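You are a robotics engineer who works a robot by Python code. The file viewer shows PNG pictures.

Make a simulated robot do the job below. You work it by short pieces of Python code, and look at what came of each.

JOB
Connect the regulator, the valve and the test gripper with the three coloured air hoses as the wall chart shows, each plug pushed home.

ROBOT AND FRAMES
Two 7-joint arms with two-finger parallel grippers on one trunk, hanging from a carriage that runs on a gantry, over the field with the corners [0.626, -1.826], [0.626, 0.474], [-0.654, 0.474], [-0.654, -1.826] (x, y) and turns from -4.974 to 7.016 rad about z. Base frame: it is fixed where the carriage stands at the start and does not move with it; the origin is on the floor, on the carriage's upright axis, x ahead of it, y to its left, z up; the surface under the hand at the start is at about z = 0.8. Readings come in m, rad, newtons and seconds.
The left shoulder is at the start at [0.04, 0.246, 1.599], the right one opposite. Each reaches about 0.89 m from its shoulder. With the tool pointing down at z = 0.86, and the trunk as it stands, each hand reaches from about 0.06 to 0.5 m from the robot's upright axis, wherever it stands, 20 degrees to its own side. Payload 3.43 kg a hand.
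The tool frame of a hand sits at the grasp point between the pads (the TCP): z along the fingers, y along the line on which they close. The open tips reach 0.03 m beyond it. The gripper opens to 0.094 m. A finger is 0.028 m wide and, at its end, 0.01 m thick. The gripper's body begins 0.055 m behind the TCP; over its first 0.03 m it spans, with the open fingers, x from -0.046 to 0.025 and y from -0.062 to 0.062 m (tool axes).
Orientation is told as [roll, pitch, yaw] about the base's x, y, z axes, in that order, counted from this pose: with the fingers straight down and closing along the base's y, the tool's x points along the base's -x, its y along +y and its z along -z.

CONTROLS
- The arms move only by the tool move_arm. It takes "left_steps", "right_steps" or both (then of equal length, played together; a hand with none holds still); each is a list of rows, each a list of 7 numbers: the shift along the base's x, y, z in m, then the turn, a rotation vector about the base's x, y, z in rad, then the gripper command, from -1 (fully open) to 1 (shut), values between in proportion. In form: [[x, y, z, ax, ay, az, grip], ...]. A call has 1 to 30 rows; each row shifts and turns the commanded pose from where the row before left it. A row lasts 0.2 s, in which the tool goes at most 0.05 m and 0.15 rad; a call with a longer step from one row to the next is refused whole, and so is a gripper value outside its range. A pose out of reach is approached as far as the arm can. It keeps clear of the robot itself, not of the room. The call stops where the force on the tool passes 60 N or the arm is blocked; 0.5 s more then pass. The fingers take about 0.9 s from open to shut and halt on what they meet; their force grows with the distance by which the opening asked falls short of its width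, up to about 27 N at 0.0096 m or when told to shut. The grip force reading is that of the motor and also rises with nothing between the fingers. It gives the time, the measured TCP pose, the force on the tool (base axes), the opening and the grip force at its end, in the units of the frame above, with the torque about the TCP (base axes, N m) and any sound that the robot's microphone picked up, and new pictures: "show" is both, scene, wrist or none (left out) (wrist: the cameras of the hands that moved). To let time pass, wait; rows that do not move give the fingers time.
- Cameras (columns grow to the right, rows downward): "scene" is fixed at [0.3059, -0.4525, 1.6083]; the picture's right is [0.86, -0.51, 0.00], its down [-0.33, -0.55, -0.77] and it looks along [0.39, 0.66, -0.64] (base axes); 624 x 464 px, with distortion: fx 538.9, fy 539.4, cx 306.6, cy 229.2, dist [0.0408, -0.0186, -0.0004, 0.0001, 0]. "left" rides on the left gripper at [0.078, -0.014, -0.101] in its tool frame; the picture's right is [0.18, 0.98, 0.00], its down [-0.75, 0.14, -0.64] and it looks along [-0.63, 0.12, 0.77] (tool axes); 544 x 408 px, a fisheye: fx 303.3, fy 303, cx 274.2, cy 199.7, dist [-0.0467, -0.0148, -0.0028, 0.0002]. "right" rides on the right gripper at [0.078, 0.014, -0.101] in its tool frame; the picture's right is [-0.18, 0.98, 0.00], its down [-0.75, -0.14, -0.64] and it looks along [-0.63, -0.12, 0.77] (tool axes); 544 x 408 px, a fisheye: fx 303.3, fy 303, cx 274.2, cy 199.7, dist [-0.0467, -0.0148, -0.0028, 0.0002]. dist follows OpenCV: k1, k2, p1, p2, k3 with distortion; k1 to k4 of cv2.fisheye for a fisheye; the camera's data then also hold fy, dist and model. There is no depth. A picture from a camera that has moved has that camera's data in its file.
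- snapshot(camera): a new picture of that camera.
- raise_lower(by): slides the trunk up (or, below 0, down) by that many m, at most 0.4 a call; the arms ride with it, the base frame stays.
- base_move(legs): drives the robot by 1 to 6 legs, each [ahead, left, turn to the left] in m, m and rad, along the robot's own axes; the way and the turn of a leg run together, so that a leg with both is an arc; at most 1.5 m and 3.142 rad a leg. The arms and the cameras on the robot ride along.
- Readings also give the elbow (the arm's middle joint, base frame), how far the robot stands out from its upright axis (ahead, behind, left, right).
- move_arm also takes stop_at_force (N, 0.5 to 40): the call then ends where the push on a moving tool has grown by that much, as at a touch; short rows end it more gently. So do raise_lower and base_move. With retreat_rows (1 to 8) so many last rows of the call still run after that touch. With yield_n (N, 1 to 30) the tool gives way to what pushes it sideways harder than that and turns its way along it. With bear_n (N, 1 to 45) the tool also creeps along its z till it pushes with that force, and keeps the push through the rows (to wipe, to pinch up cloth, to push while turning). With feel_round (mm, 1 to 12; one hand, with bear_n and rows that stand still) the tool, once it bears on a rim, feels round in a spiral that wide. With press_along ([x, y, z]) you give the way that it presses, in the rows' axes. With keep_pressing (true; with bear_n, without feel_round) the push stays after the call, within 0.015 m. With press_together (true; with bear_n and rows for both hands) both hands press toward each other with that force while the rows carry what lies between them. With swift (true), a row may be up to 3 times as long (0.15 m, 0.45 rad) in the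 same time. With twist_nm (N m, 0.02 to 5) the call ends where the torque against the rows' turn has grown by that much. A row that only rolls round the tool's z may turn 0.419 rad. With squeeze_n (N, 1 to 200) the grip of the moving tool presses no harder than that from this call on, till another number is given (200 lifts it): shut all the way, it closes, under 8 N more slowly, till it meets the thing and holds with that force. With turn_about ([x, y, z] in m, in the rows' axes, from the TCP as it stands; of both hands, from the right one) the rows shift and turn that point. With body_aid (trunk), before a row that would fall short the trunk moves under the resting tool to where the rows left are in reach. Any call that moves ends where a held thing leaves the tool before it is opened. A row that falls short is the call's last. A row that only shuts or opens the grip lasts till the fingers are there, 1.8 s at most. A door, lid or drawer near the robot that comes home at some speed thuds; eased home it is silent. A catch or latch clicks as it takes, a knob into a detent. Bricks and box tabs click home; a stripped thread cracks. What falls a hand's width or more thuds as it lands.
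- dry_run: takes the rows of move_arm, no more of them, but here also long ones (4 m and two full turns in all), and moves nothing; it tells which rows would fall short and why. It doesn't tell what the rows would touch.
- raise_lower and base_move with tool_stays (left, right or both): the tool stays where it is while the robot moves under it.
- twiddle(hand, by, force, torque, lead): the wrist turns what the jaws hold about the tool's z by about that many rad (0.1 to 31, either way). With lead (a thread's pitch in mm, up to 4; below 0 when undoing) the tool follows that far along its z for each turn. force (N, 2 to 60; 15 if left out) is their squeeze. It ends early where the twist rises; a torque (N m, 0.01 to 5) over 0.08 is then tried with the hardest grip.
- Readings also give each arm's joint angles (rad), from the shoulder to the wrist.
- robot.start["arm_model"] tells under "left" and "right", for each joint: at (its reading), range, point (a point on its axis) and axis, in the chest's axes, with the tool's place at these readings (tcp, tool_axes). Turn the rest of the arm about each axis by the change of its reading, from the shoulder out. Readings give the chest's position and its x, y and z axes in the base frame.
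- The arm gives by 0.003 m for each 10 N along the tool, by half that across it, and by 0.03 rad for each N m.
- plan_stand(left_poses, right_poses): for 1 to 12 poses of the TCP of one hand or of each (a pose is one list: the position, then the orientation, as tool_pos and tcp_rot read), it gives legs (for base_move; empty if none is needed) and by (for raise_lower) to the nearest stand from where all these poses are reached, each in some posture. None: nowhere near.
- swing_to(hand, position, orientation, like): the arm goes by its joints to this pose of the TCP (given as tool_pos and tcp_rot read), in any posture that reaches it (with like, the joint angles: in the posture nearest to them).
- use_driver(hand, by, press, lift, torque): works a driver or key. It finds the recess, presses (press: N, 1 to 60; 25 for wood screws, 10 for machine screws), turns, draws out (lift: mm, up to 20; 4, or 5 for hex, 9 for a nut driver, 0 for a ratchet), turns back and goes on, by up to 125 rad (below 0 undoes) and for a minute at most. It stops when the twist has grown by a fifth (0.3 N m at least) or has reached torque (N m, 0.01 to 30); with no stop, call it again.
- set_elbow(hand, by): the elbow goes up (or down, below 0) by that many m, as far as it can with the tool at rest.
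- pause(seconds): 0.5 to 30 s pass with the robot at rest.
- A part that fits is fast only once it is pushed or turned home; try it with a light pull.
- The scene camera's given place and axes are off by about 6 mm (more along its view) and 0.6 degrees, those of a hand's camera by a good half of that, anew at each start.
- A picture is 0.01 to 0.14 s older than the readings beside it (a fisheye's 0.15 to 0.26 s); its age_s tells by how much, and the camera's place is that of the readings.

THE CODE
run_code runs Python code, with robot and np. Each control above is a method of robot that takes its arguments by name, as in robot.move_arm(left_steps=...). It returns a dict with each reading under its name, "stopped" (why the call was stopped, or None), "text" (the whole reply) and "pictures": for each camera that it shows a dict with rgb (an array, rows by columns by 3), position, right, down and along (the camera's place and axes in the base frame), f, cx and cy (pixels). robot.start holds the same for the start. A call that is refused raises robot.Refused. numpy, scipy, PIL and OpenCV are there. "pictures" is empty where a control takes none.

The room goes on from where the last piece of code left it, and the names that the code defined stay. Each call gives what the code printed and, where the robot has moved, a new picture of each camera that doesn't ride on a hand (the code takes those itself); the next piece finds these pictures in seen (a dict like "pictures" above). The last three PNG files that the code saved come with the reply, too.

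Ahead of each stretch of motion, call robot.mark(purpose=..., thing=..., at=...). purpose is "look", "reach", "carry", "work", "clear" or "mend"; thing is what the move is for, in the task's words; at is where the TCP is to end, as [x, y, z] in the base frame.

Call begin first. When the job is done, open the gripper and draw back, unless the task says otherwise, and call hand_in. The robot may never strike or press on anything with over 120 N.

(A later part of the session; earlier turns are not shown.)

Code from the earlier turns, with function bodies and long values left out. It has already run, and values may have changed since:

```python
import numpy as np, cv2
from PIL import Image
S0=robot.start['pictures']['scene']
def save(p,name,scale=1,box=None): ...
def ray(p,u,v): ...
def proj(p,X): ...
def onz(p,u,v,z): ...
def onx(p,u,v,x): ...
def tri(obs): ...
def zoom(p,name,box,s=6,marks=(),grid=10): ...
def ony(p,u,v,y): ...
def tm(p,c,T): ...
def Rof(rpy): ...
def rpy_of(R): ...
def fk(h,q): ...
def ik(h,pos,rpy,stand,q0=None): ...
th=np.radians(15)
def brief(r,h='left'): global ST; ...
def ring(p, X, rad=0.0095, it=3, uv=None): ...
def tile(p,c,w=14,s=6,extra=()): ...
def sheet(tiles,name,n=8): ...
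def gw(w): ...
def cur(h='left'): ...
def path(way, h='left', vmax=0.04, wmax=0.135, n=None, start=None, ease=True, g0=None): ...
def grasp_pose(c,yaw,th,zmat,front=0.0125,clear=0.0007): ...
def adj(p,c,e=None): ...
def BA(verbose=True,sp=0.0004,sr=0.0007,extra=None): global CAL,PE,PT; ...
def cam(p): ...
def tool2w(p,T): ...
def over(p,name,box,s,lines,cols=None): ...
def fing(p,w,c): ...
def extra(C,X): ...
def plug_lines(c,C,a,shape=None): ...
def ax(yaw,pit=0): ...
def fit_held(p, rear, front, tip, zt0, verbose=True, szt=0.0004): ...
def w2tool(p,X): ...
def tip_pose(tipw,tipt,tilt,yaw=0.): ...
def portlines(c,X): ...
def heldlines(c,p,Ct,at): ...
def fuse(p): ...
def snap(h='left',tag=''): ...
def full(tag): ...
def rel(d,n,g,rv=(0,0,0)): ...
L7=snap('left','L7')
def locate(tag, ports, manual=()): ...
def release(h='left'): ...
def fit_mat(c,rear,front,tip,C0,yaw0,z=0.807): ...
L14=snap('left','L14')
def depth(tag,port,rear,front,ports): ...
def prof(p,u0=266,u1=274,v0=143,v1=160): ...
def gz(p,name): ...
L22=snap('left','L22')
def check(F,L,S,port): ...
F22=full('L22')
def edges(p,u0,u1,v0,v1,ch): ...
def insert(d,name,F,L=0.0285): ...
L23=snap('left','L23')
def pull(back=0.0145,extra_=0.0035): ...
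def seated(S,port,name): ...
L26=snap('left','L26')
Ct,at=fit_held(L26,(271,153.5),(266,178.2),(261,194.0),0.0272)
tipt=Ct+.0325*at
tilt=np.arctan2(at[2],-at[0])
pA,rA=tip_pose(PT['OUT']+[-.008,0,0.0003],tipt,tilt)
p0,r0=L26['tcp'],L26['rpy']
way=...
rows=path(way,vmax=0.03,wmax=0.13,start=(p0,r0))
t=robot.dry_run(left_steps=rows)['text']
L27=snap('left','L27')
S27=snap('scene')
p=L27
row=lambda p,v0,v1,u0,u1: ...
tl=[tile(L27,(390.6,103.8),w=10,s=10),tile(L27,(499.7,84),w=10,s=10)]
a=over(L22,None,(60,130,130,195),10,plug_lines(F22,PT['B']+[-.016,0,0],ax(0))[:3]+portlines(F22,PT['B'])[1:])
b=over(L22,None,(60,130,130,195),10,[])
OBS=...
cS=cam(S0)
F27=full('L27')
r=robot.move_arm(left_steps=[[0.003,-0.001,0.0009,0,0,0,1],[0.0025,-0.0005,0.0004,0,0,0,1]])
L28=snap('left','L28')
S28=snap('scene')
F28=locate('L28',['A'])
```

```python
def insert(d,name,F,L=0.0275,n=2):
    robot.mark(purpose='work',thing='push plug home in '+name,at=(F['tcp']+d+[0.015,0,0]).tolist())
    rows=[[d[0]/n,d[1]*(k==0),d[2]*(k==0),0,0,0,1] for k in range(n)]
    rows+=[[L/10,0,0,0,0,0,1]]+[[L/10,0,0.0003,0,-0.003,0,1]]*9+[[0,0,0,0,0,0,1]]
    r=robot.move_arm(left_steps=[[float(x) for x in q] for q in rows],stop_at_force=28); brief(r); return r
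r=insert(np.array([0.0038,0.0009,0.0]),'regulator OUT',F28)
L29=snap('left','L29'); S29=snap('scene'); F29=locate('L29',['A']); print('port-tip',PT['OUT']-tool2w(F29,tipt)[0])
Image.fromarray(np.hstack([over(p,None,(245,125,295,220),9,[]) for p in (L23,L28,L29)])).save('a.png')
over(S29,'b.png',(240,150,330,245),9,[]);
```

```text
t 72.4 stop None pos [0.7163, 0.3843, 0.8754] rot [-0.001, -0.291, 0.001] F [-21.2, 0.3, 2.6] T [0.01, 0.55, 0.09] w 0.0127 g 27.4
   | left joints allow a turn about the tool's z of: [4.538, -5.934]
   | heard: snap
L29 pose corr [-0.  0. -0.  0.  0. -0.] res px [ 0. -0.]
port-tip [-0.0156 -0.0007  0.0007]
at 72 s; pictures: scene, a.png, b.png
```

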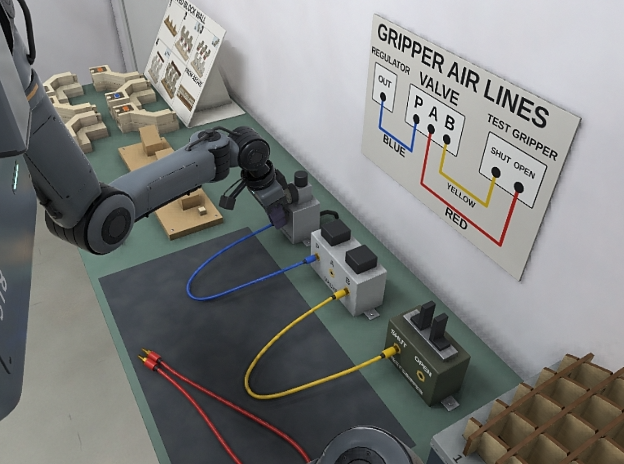

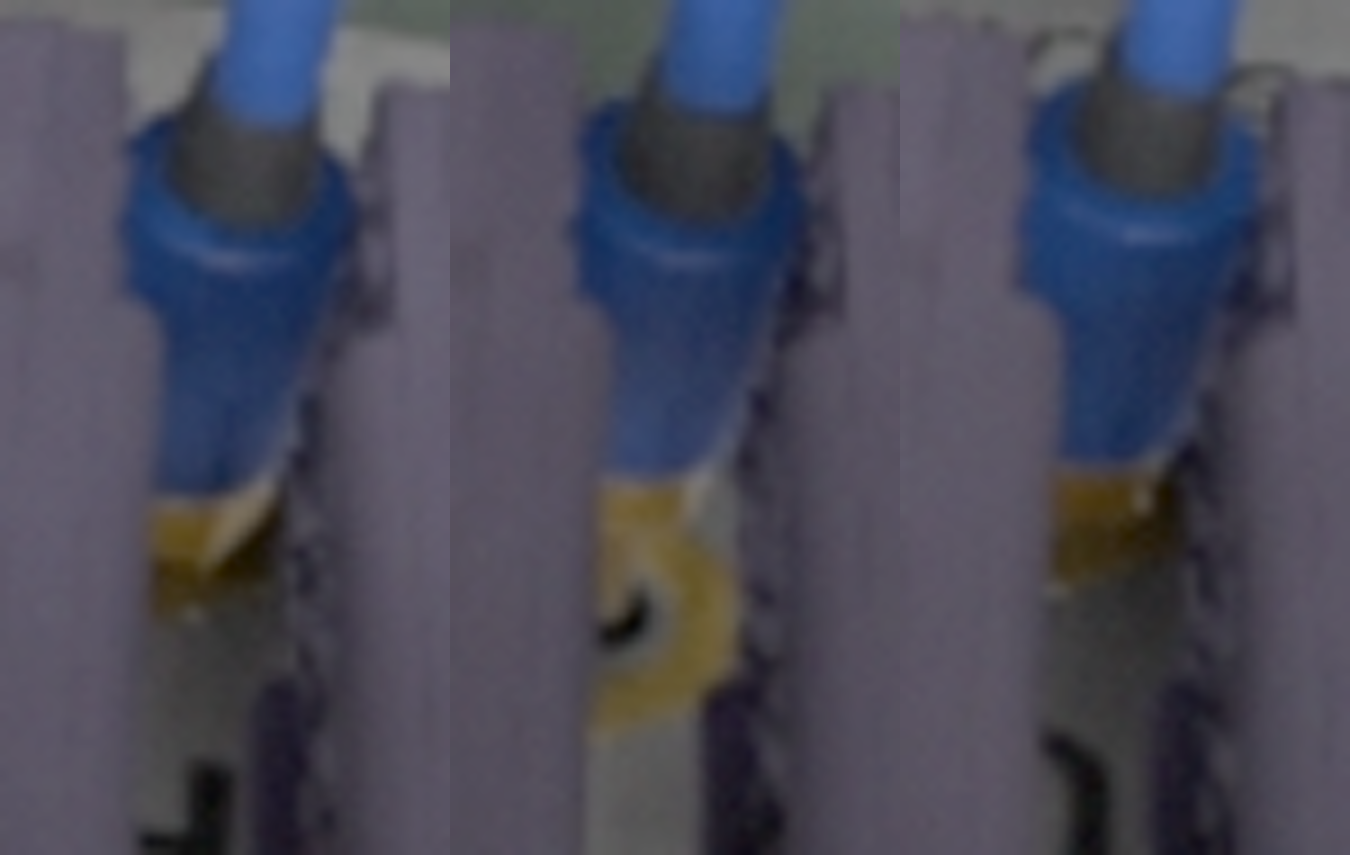

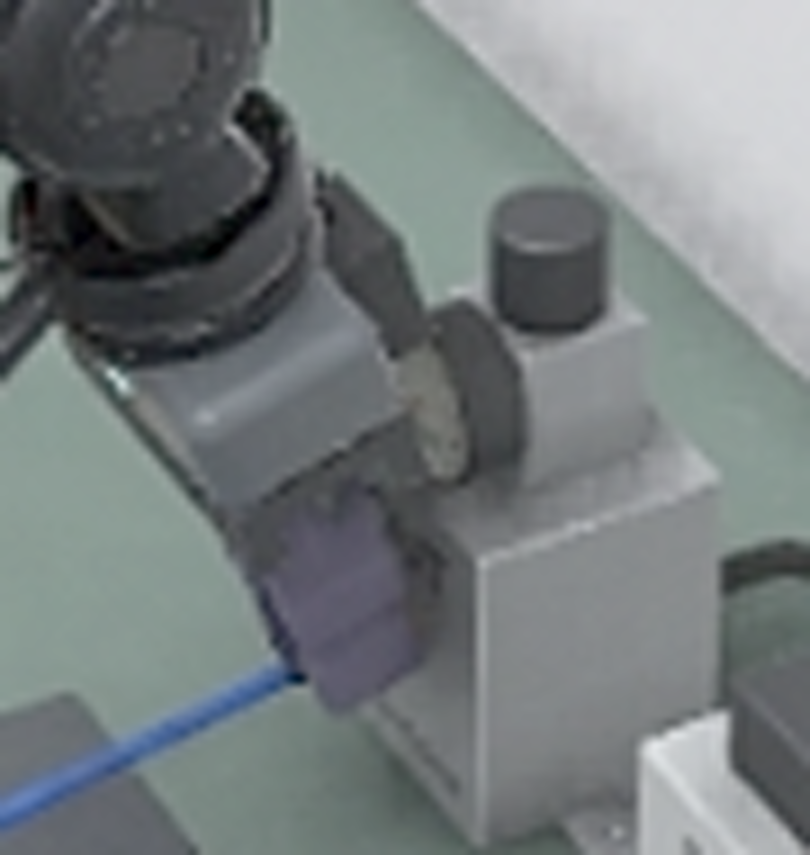

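```python
r=pull(0.0115,0.0035)
L30=snap('left','L30'); F30=locate('L30',['A']); print('port-tip',PT['OUT']-tool2w(F30,tipt)[0])
Image.fromarray(np.hstack([over(p,None,(245,125,295,220),6,[]) for p in (L29,L30)])).save('a.png')
S30=snap('scene'); R30=snap('right','R30'); zoom(S30,'b.png',(125,335,245,435),10); save(R30,'r.png',2)
```

```text
t 73.5 stop None pos [0.7161, 0.3841, 0.8753] rot [0.003, -0.3, 0.005] F [3.3, 1.8, -4.2] T [0.1, 0.13, 0.11] w 0.0127 g 27.4
   | left joints allow a turn about the tool's z of: [4.538, -5.934]
L30 pose corr [ 0.1 -0.2  0.5 -0.3 -0.   0. ] res px [-0.1  0.1]
port-tip [-0.0155 -0.0005  0.0005]
at 74 s; pictures: scene, a.png, b.png, r.png
```

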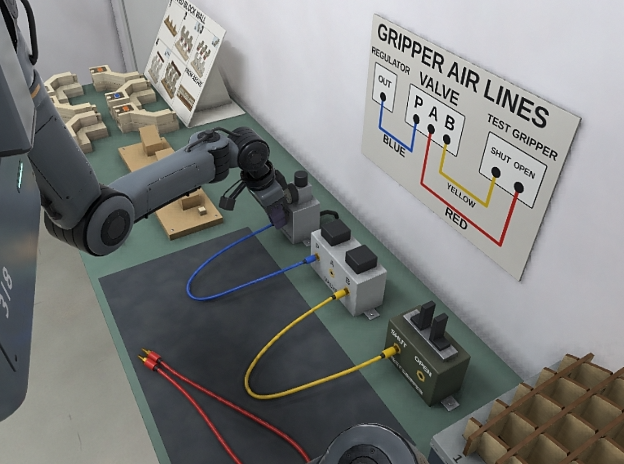

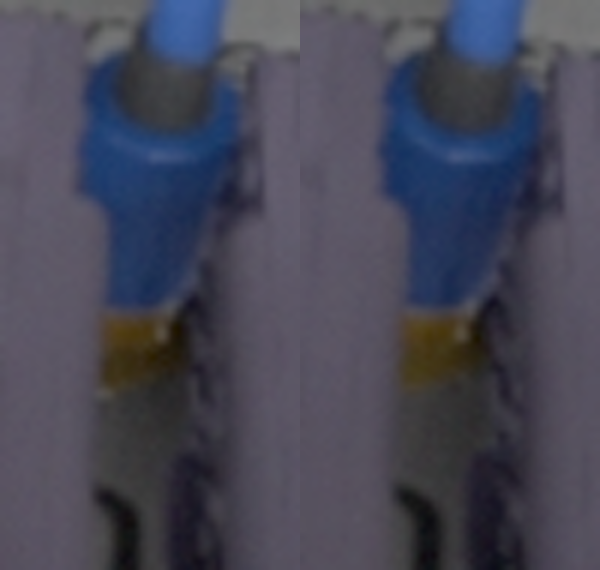

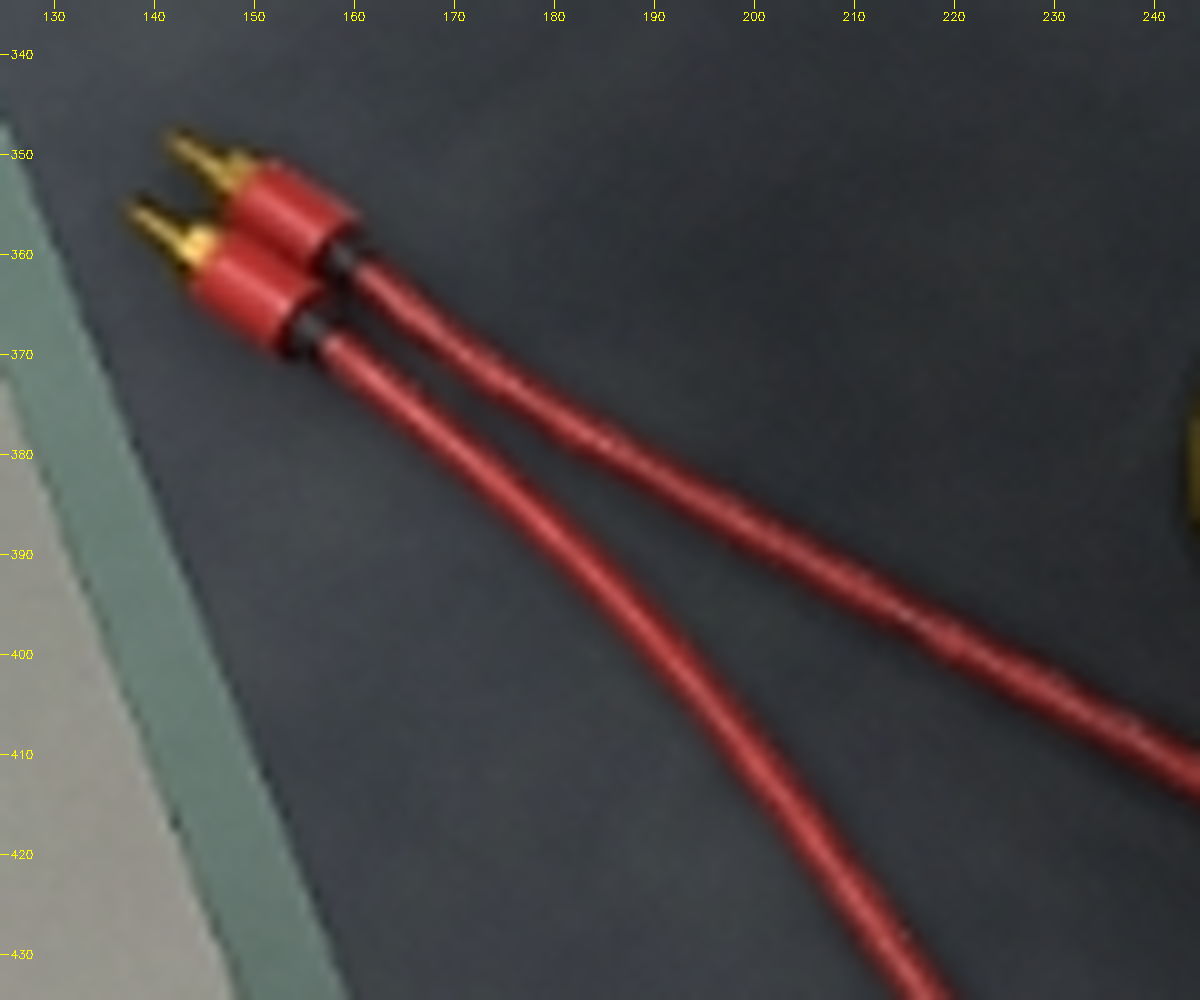

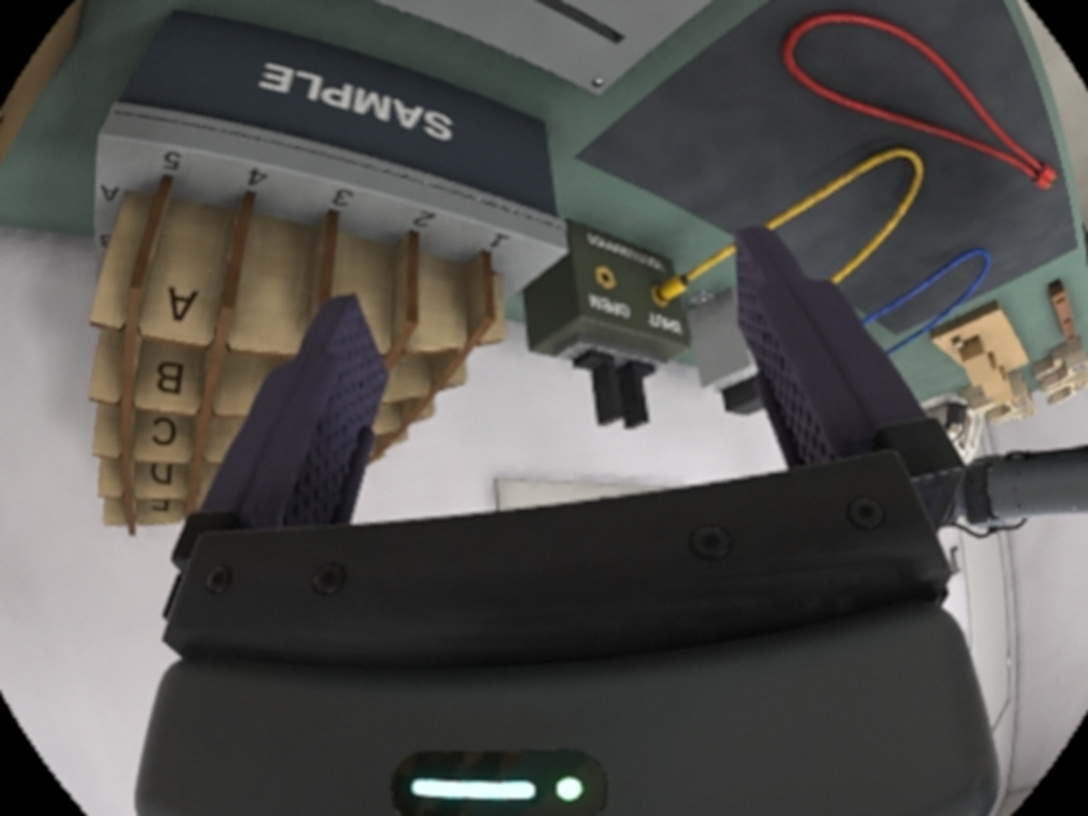

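```python
r2=onz(cS,153.6,355.8,0.807); r2t=onz(cS,141.3,348,0.807); r2n=onz(cS,159,360.3,0.807)
r1=onz(cS,150.2,363.2,0.807); r1t=onz(cS,137.4,355,0.807); r1n=onz(cS,155.6,367.4,0.807)
print(r2,np.arctan2(*(r2t-r2n)[[1,0]]),r1,np.arctan2(*(r1t-r1n)[[1,0]]))
H2=np.array([onz(cS,u_,v_,0.804) for u_,v_ in [(162,362.7),(170,369.3),(180,376),(190,381.7),(200,387.3),(220,398.7),(244,411.5)]])
H1=np.array([onz(cS,u_,v_,0.804) for u_,v_ in [(158,369.3),(166,375.7),(174,382.7),(182,390),(190,398.5),(200,411),(216,433)]])
for a in H2:
    tt=np.linspace(0,6,300); HH=np.stack([np.interp(tt,range(7),H1[:,i]) for i in range(3)],1)
    print(a,'behind body',np.linalg.norm(a-r2).round(3),'sep',np.linalg.norm(HH-a,axis=1).min().round(4))
print(H1)
cR=cam(R30)
print('red loop',np.array([onz(cR,u_/2-.25,v_/2-.25,0.804) for u_,v_ in [(850,102),(800,78),(789,50),(810,22),(850,18),(900,35),(950,75)]]))
print('yellow apex',tri([(cS,247,384),(cR,456,78)]),'edge',onz(cS,137,402,0.8),onz(cS,160,464,0.8))
```

```text
[0.3757 0.2034 0.807 ] 1.9956688047427371 [0.3655 0.191  0.807 ] 2.009855323016087
[0.3841 0.1839 0.804 ] behind body 0.022 sep 0.0145
[0.3918 0.1634 0.804 ] behind body 0.043 sep 0.013
[0.4022 0.1414 0.804 ] behind body 0.068 sep 0.0153
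[0.4131 0.1217 0.804 ] behind body 0.09 sep 0.0194
[0.4239 0.1026 0.804 ] behind body 0.112 sep 0.0247
[0.4448 0.0651 0.804 ] behind body 0.155 sep 0.0376
[0.4696 0.0234 0.804 ] behind body 0.203 sep 0.0556
[[0.3736 0.1739 0.804 ]
 [0.3814 0.1542 0.804 ]
 [0.3887 0.1336 0.804 ]
 [0.3955 0.113  0.804 ]
 [0.4015 0.0907 0.804 ]
 [0.4074 0.0605 0.804 ]
 [0.4152 0.0114 0.804 ]]
red loop [[ 0.5047 -0.0466  0.804 ]
 [ 0.5199 -0.0954  0.804 ]
 [ 0.5099 -0.1223  0.804 ]
 [ 0.4841 -0.132   0.804 ]
 [ 0.46   -0.1163  0.804 ]
 [ 0.4371 -0.0789  0.804 ]
 [ 0.4193 -0.0146  0.804 ]]
yellow apex (array([0.4967, 0.0753, 0.7924]), [0.0021, 0.0021]) edge [0.3232 0.1316 0.8   ] [0.3227 0.0097 0.8   ]
at 74 s; pictures: none, as the robot has not moved
```

```python
yr=2.0; nr=np.array([-np.sin(yr),np.cos(yr),0]); print((r1-r2)@ax(yr),(r1-r2)@nr)
gp,gr=grasp_pose(r2-0.0075*nr,yr,th,0.800,front=0.056,clear=0.0012); zt=Rof(gr)[:,2]; print(gp)
p0,r0=cur()
way=[(p0+[-0.016,0,0.033],r0,gw(.030)),([0.56,0.33,0.93],[0,-th,0.8],gw(.028)),([0.40,0.25,0.91],[0,-th,1.8],gw(.024)),(gp+[0,0,0.03],gr,gw(.024))]
rows=path(way); t=robot.dry_run(left_steps=rows)['text']; print(len(rows),t)
assert 'every row' in t
robot.mark(purpose='clear',thing='blue plug in regulator OUT',at=(p0+[-0.016,0,0.035]).tolist())
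r=robot.move_arm(left_steps=[[0.002,0,0,0,0,0,1],[0,0,0,0,0,0,gw(0.030)]]); brief(r)
p0,r0=cur(); way[0]=(p0+[-0.016,0,0.033],r0,gw(.030)); rows=path(way)
robot.mark(purpose='reach',thing='red hose plug',at=gp.tolist())
r=robot.move_arm(left_steps=rows); brief(r); print(r['left_joint angles'],r['left_elbow'])
L31=snap('left','L31'); S31=snap('scene')
save(L31,'l.png',1.5)
zoom(L31,'b.png',(250,20,360,150),8)
seated(S31,'OUT','a.png');
```

```text
-0.007147828263032785 0.014404292809198603
[0.368  0.2381 0.8338]
18 every row is in reach
t 74.2 stop None pos [0.7172, 0.3843, 0.8769] rot [0.006, -0.299, -0.006] F [-0.1, -0.8, -0.2] T [0.0, 0.02, 0.01] w 0.0299 g 0.0
   | left joints allow a turn about the tool's z of: [4.538, -5.934]
t 78.3 stop None pos [0.3677, 0.2373, 0.8635] rot [-0.005, -0.265, 2.002] F [0.4, -0.8, -0.4] T [-0.02, 0.02, 0.01] w 0.0241 g 0.1
   | left joints allow a turn about the tool's z of: [6.283, -1.571]
[-0.78, 0.213, -0.161, 2.025, 0.738, -1.375, 1.751] [0.0887, 0.2822, 1.1909]
at 78 s; pictures: scene, l.png, b.png, a.png
```

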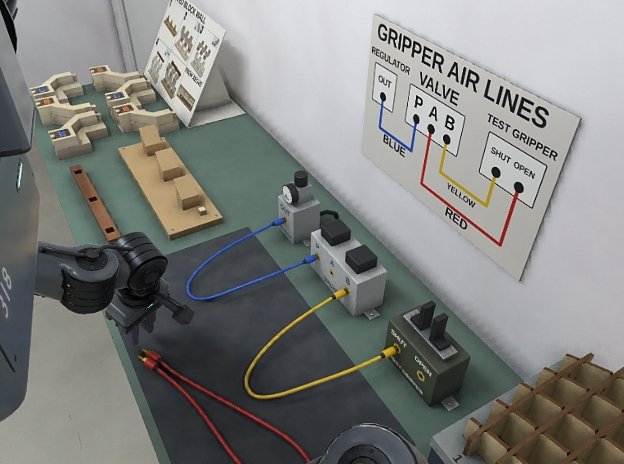

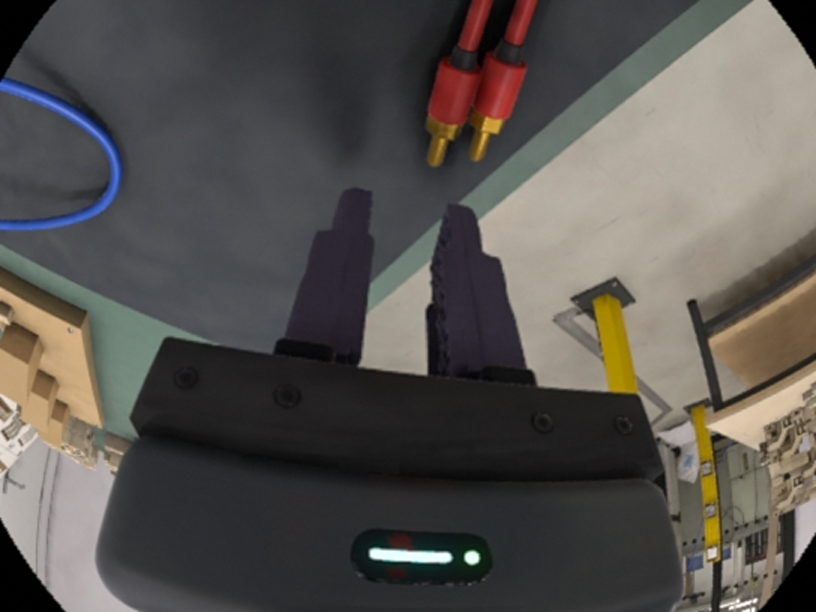

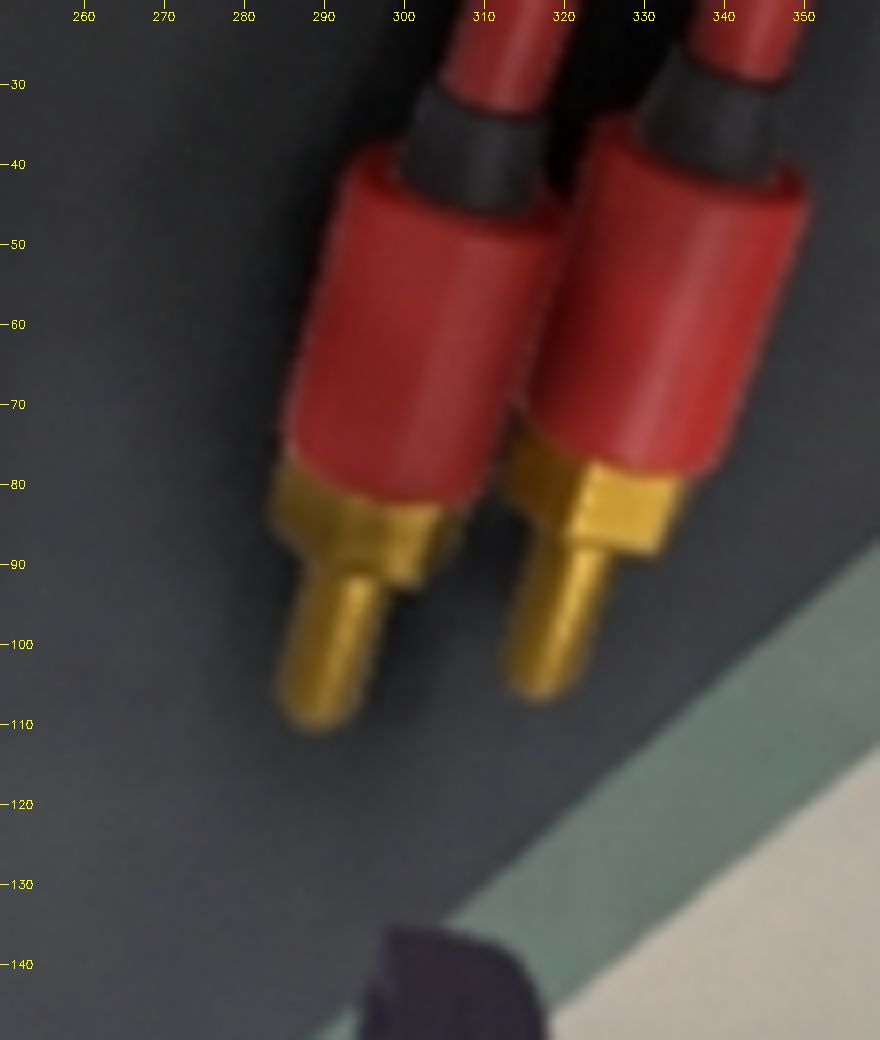

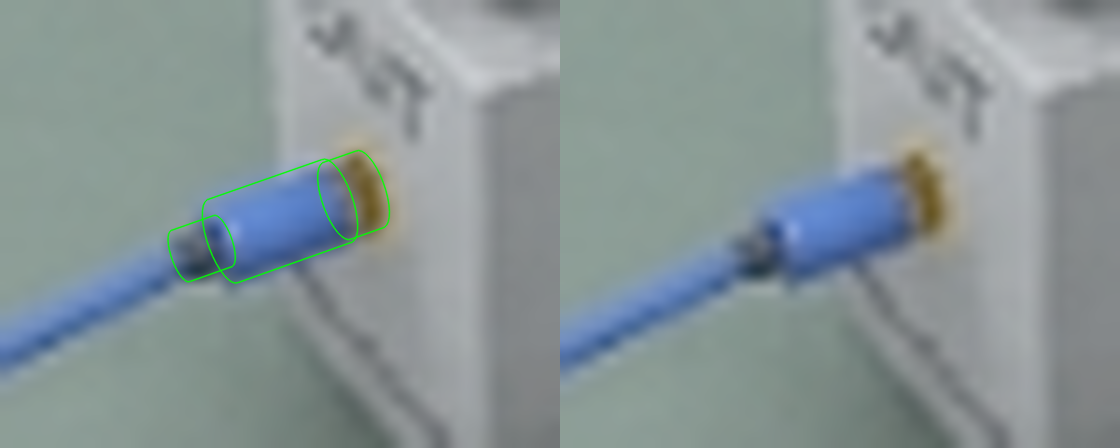

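```python
c31=cam(L31)
C2,y2_=fit_mat(c31,(307,48.5),(298.3,82.2),(288.6,110.8),r2,yr)
C1,y1_=fit_mat(c31,(337.6,44),(328,78.3),(316.6,107),r1,yr)
n2=np.array([-np.sin(y2_),np.cos(y2_),0]); T1=C1+.0325*ax(y1_)
print('r1 centre',(C1-C2)@ax(y2_),(C1-C2)@n2,'r1 tip',(T1-C2)@ax(y2_),(T1-C2)@n2)
over(L31,'a.png',(265,20,360,125),9,plug_lines(c31,C2,ax(y2_))+plug_lines(c31,C1,ax(y1_)));
```

```text
C [0.375  0.2012 2.0039] res [ 0.2  0.2 -0.5  0.4  0.4 -0.8]
C [0.3653 0.1899 2.0361] res [ 0.1  0.3 -0.5  0.2  0.3 -0.6]
r1 centre -0.006226795430790703 0.013579931069758416 r1 tip 0.026256344316981647 0.014626655544819641
at 78 s; pictures: a.png
```

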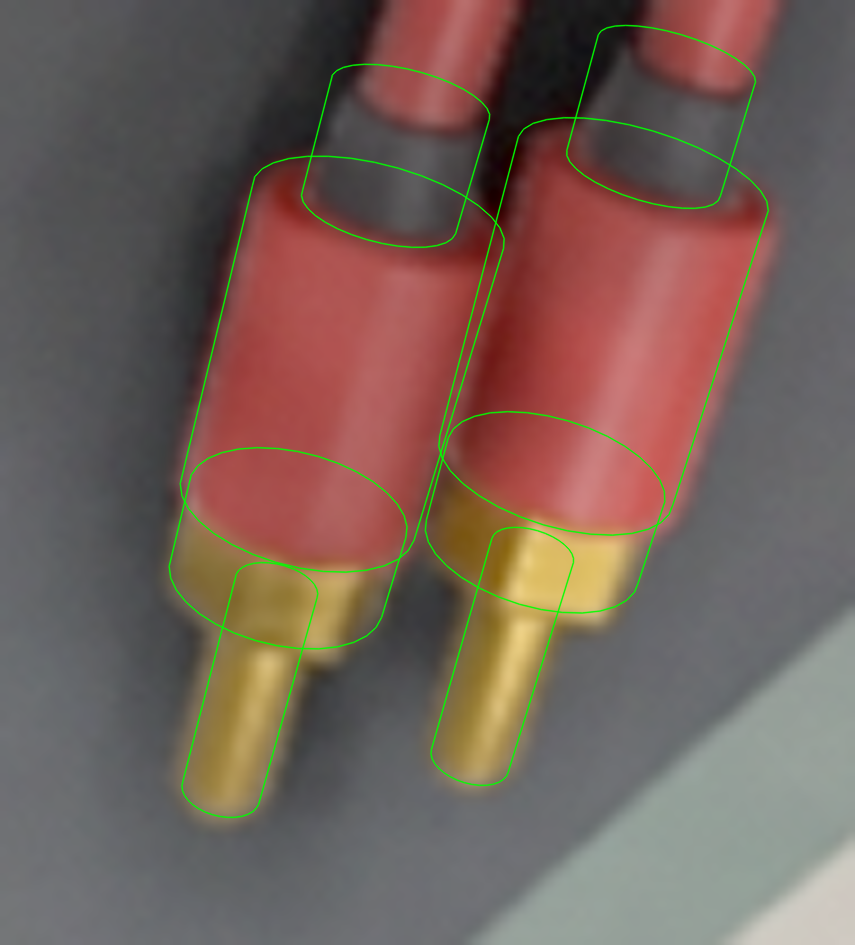

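```python
gp,gr=grasp_pose(C2-0.0077*n2,y2_,th,0.800,front=0.056,clear=0.0013)
d=gp-L31['tcp']; print(d); g=gw(0.024)
rows=[[d[0],d[1],d[2]*0.3,0,0,0,g]]+[[0,0,d[2]*0.175,0,0,0,g]]*4
robot.mark(purpose='work',thing='ease red plug away from its neighbour',at=(gp-0.027*n2-0.008*ax(y2_)).tolist())
r=robot.move_arm(left_steps=[[float(x) for x in q] for q in rows],stop_at_force=4); brief(r)
L32=snap('left','L32'); print(w2tool(L32,C2))
if not r['stopped']:
    a_=ax(y2_)
    steps=[-0.004*n2,-0.005*n2-0.001*a_,-0.006*n2-0.003*a_,-0.006*n2-0.003*a_,-0.006*n2-0.001*a_]
    r=robot.move_arm(left_steps=[[*s.tolist(),0,0,0,g] for s in steps]); brief(r)
L33=snap('left','L33')
over(L32,'a.png',(220,40,380,170),5,[]); zoom(L33,'b.png',(240,50,400,180),8)
```

```text
[ 0.     -0.0013 -0.0296]
t 79.8 stop None pos [0.3663, 0.2341, 0.8342] rot [-0.004, -0.265, 2.002] F [-0.4, -0.1, -0.2] T [0.01, -0.03, 0.01] w 0.0241 g 0.0
   | left joints allow a turn about the tool's z of: [6.283, -1.047]
[0.0401 0.0068 0.0171]
t 81.2 stop None pos [0.3954, 0.2396, 0.8334] rot [-0.004, -0.265, 2.002] F [-0.4, -0.2, 0.1] T [-0.03, -0.04, 0.0] w 0.0241 g 0.0
   | left joints allow a turn about the tool's z of: [6.283, -1.222]
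at 81 s; pictures: scene, a.png, b.png
```

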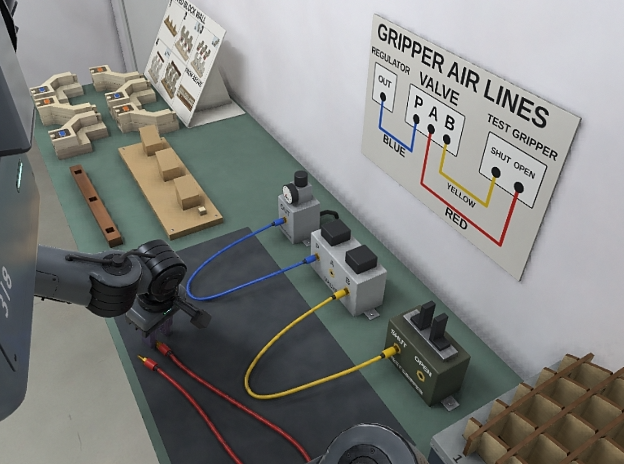

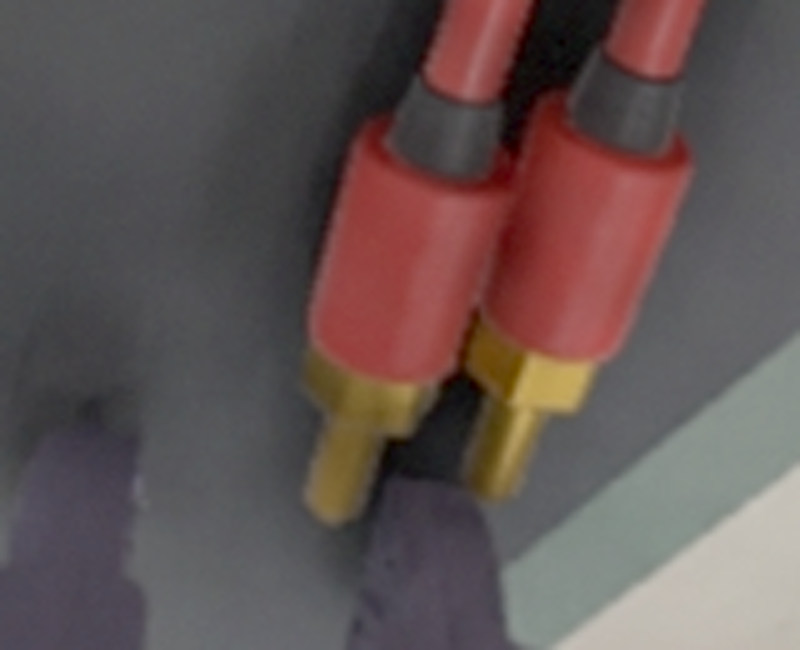

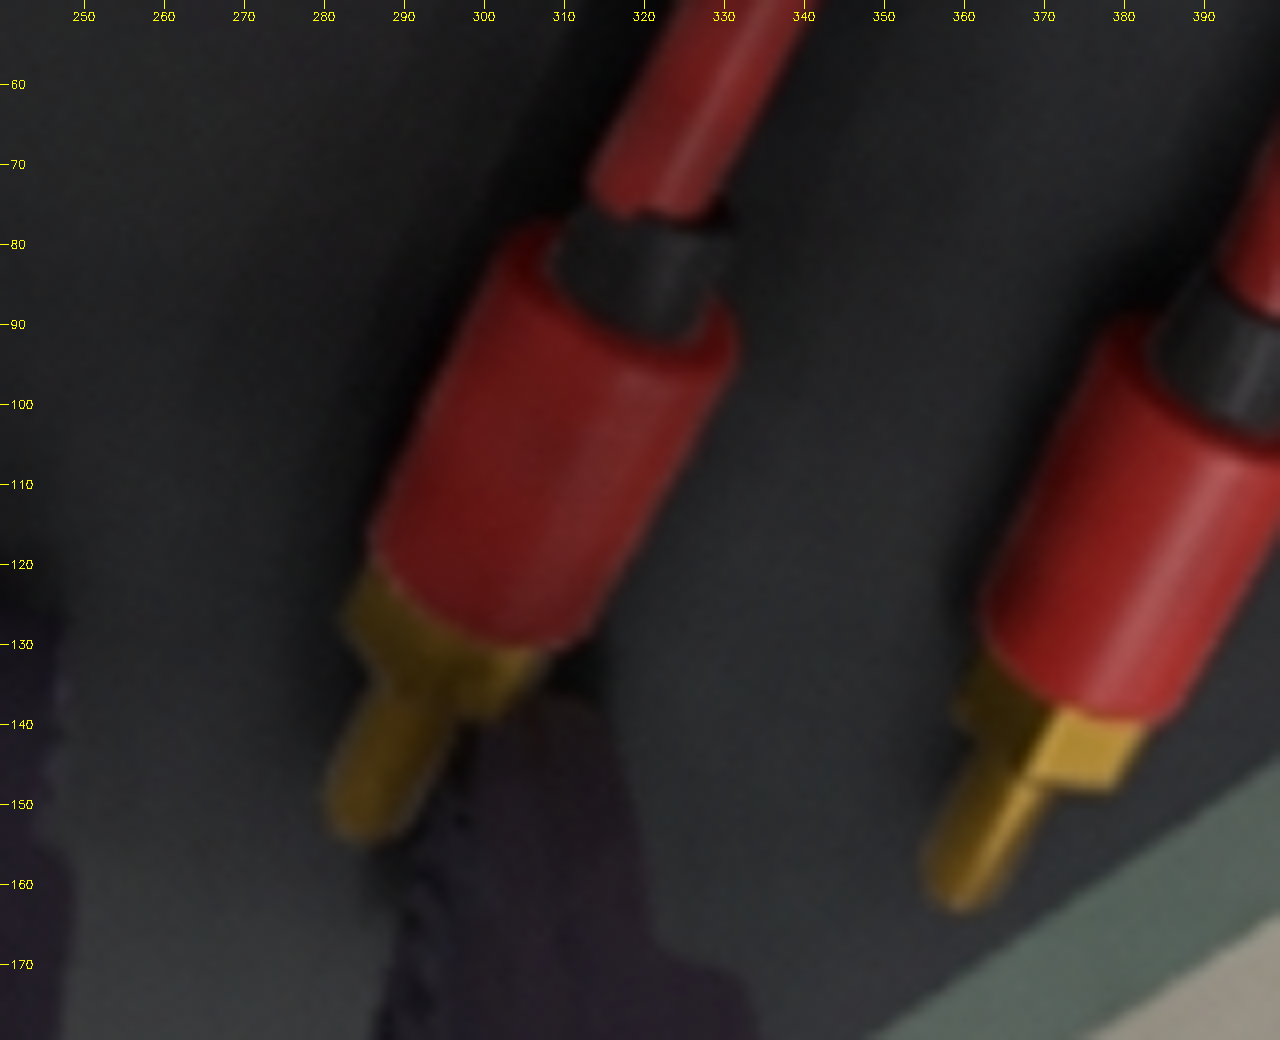

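```python
c33=cam(L33)
C2,y2_=fit_mat(c33,(315.5,92.5),(299,129.5),(283.5,154.7),C2+[.02,.01,0],1.8)
C1,y1_=fit_mat(c33,(393,105.5),(375,139),(358.7,163.3),C1,2.03)
n2=np.array([-np.sin(y2_),np.cos(y2_),0]); a2=ax(y2_)
for s in (-.0105,0.016,.0325):
    q=C1+s*ax(y1_)-C2; print(s,q@a2,q@n2)
print('tool',w2tool(L33,C2))
over(L33,'a.png',(260,60,400,175),8,plug_lines(c33,C2,a2)+plug_lines(c33,C1,ax(y1_)));
```

```text
C [0.3981 0.208  1.898 ] res [-0.2  1.3 -0.3 -0.7  0.5 -1.1]
C [0.3676 0.1901 2.0329] res [-0.5  0.5  0.8  0.  -0.3 -0.9]
-0.0105 -0.017506203080343577 0.03317962790986911
0.016 0.008752947267350203 0.03674431906300064
0.0325 0.025102984276291613 0.03896384374325229
tool [0.0362 0.0108 0.0182]
at 81 s; pictures: a.png
```

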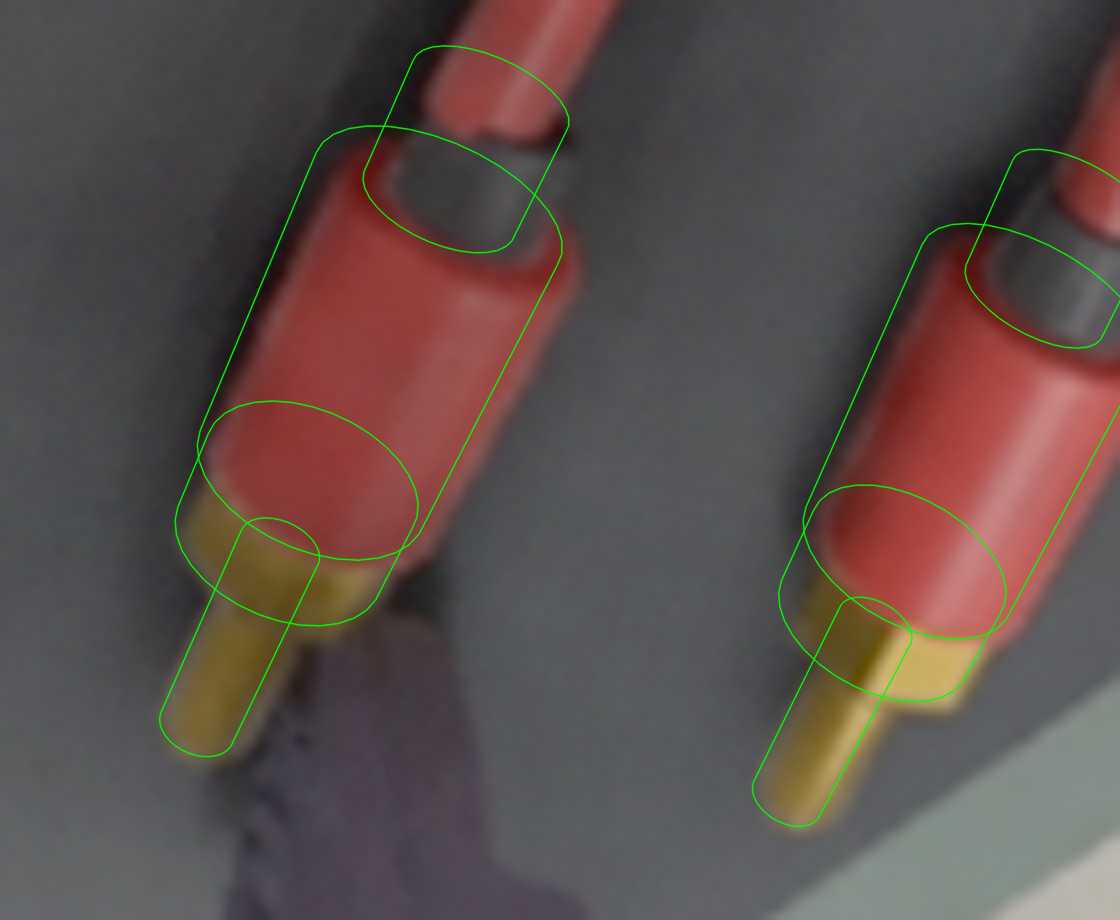

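```python
C=C2+0.0011*n2+0.0003*a2; yw=y2_
gp,gr=grasp_pose(C,yw,th,0.800,front=0.013,clear=0.0001)
robot.mark(purpose='reach',thing='red hose plug',at=gp.tolist())
rows=path([(gp+0.035*a2+[0,0,0.0012],gr,g),(gp+0.012*a2+[0,0,0.0012],gr,g),(gp,gr,g)],vmax=0.009,wmax=0.08,start=(L33['tcp'],L33['rpy'])); print(len(rows))
r=robot.move_arm(left_steps=rows); brief(r)
L34=snap('left','L34'); print(w2tool(L34,C)); over(L34,'a.png',(220,100,340,210),7,plug_lines(cam(L34),C,ax(yw)));
```

```text
7
t 83.1 stop None pos [0.3998, 0.2016, 0.8331] rot [-0.002, -0.266, 1.902] F [-2.0, 2.2, 5.2] T [0.04, 0.12, -0.04] w 0.0241 g 0.1
   | left joints allow a turn about the tool's z of: [6.283, -1.571]
[0.0004 0.0006 0.027 ]
at 83 s; pictures: scene, a.png
```

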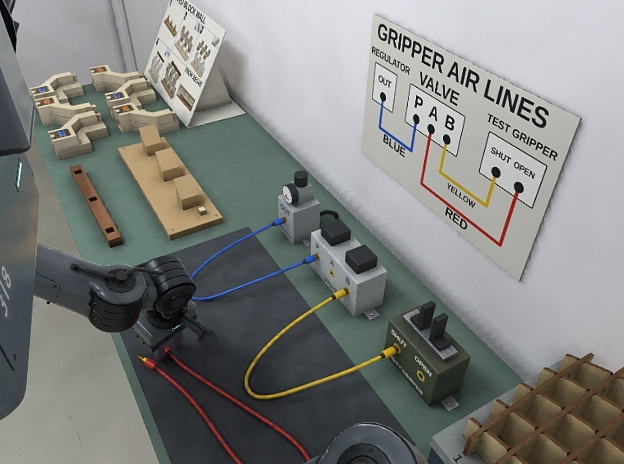

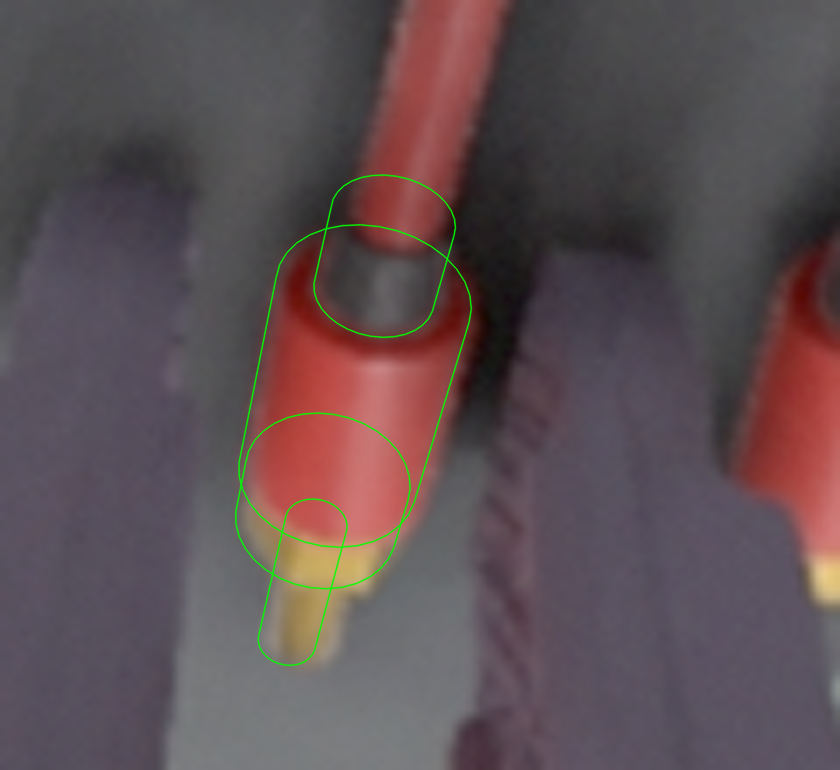

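```python
dd=-0.0012*a2+np.array([0,0,0.0009])
r=robot.move_arm(left_steps=[[*dd.tolist(),0,0,0,gw(0.020)],[0,0,0,0,0,0,1]]); brief(r)
L35=snap('left','L35'); print(w2tool(L35,C)); gz(L35,'b.png')
p=L35; print('front',edges(p,263,268,174,185,(0,1,0))); print('neck',edges(p,270,276,146,158,(1,-1,0))); print('tip',edges(p,261,264,190,202,(1,0,-1)))
```

```text
t 83.7 stop None pos [0.3999, 0.1995, 0.8322] rot [-0.007, -0.259, 1.904] F [0.6, 0.4, 0.0] T [-0.01, 0.01, 0.01] w 0.0128 g 27.1
   | left joints allow a turn about the tool's z of: [6.283, -1.571]
[-0.002   0.0001  0.0274]
front {174: 53, 175: 55, 176: 55, 177: 56, 178: 56, 179: 57, 180: 58, 181: 69, 182: 88, 183: 109, 184: 115}
neck {146: 8, 147: 9, 148: 9, 149: 9, 150: 11, 151: 15, 152: 22, 153: 31, 154: 39, 155: 46, 156: 53, 157: 59}
tip {190: 66, 191: 61, 192: 54, 193: 47, 194: 39, 195: 32, 196: 25, 197: 17, 198: 9, 199: 2, 200: -2, 201: -4}
at 84 s; pictures: scene, b.png
```

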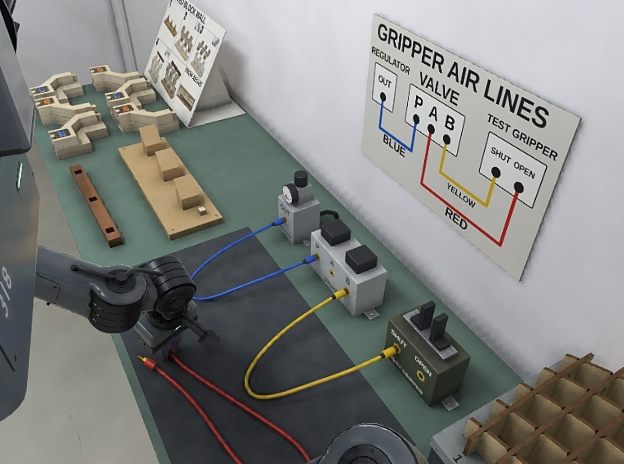

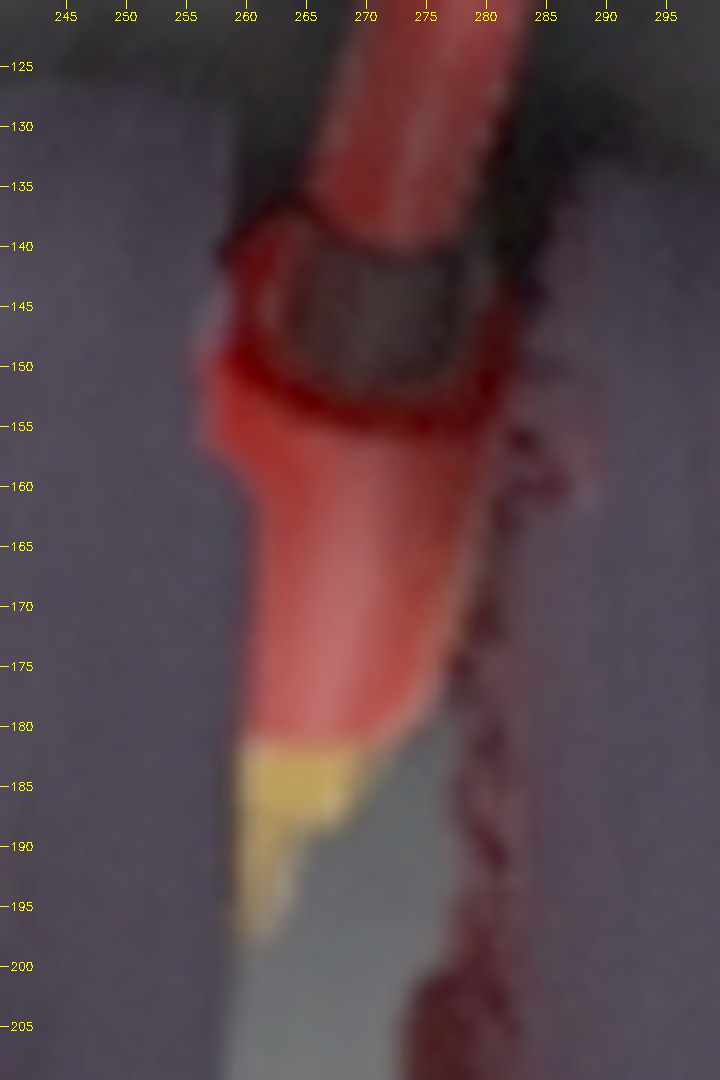

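```python
Ct,at=fit_held(L35,(270.3,155.8),(265.3,182),(260,198.2),0.0270)
tipt=Ct+.0325*at; tilt=np.arctan2(at[2],-at[0])
pA,rA=tip_pose(PT['OPEN']+[-.007,0.0005,0.0],tipt,tilt); print(pA,rA)
p0,r0=L35['tcp'],L35['rpy']
way=[(p0+[0.010,0.004,0.035],r0+[0,0,-0.03],1),([0.50,0.185,0.95],[0,-tilt,1.45],1),([0.61,0.085,0.96],[0,-tilt,0.85],1),([0.662,-0.055,0.925],[0,-tilt,0.22],1),(pA+[-0.016,0.0,0.004],rA+[0,0,.02],1),(pA,rA,1)]
rows=path(way,vmax=0.03,wmax=0.12,start=(p0,r0)); t=robot.dry_run(left_steps=rows)['text']; print(len(rows),t); assert 'every row' in t
robot.mark(purpose='carry',thing='red hose plug to test gripper OPEN',at=(pA+[0.021,0,0]).tolist())
r=robot.move_arm(left_steps=rows); brief(r)
L36=snap('left','L36'); S36=snap('scene'); R36=snap('right','R36')
F36=locate('L36',['A'])
print('port-tip',PT['OPEN']-tool2w(F36,tipt)[0],'axis',Rof(F36['rpy'])@at)
check(F36,L36,S36,'OPEN'); save(L36,'l.png',2)
u3,v3=proj(cam(R36),PT['OPEN']).astype(int)
Image.fromarray(np.hstack([over(R36,None,(u3-15,v3-25,u3+30,v3+15),14,heldlines(cam(R36),F36,Ct,at)[3:]+portlines(cam(R36),PT['OPEN'])[:1]),over(R36,None,(u3-15,v3-25,u3+30,v3+15),14,[])])).save('b.png')
```

```text
Ct [-0.0025  0.0004  0.027 ] tilt 14.7 res [ 0.4  0.1 -0.8 -0.3 -0.6  0.1 -0.1  0.8] tip [-0.0339  0.0004  0.0352]
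[ 0.6922 -0.0883  0.875 ] [ 0.     -0.2567  0.    ]
21 every row is in reach
t 88.3 stop None pos [0.6908, -0.0875, 0.8764] rot [0.002, -0.255, -0.005] F [0.2, 0.4, -0.3] T [0.02, 0.02, -0.01] w 0.0127 g 26.4
   | left joints allow a turn about the tool's z of: [6.109, -1.571]
L36 pose corr [-3.1  6.5 11.2  8.4 -1.2  3. ] res px [4.9 3.4]
port-tip [ 0.0113 -0.0071 -0.0124] axis [ 1.     -0.0003 -0.0013]
at 88 s; pictures: scene, a.png, l.png, b.png
```

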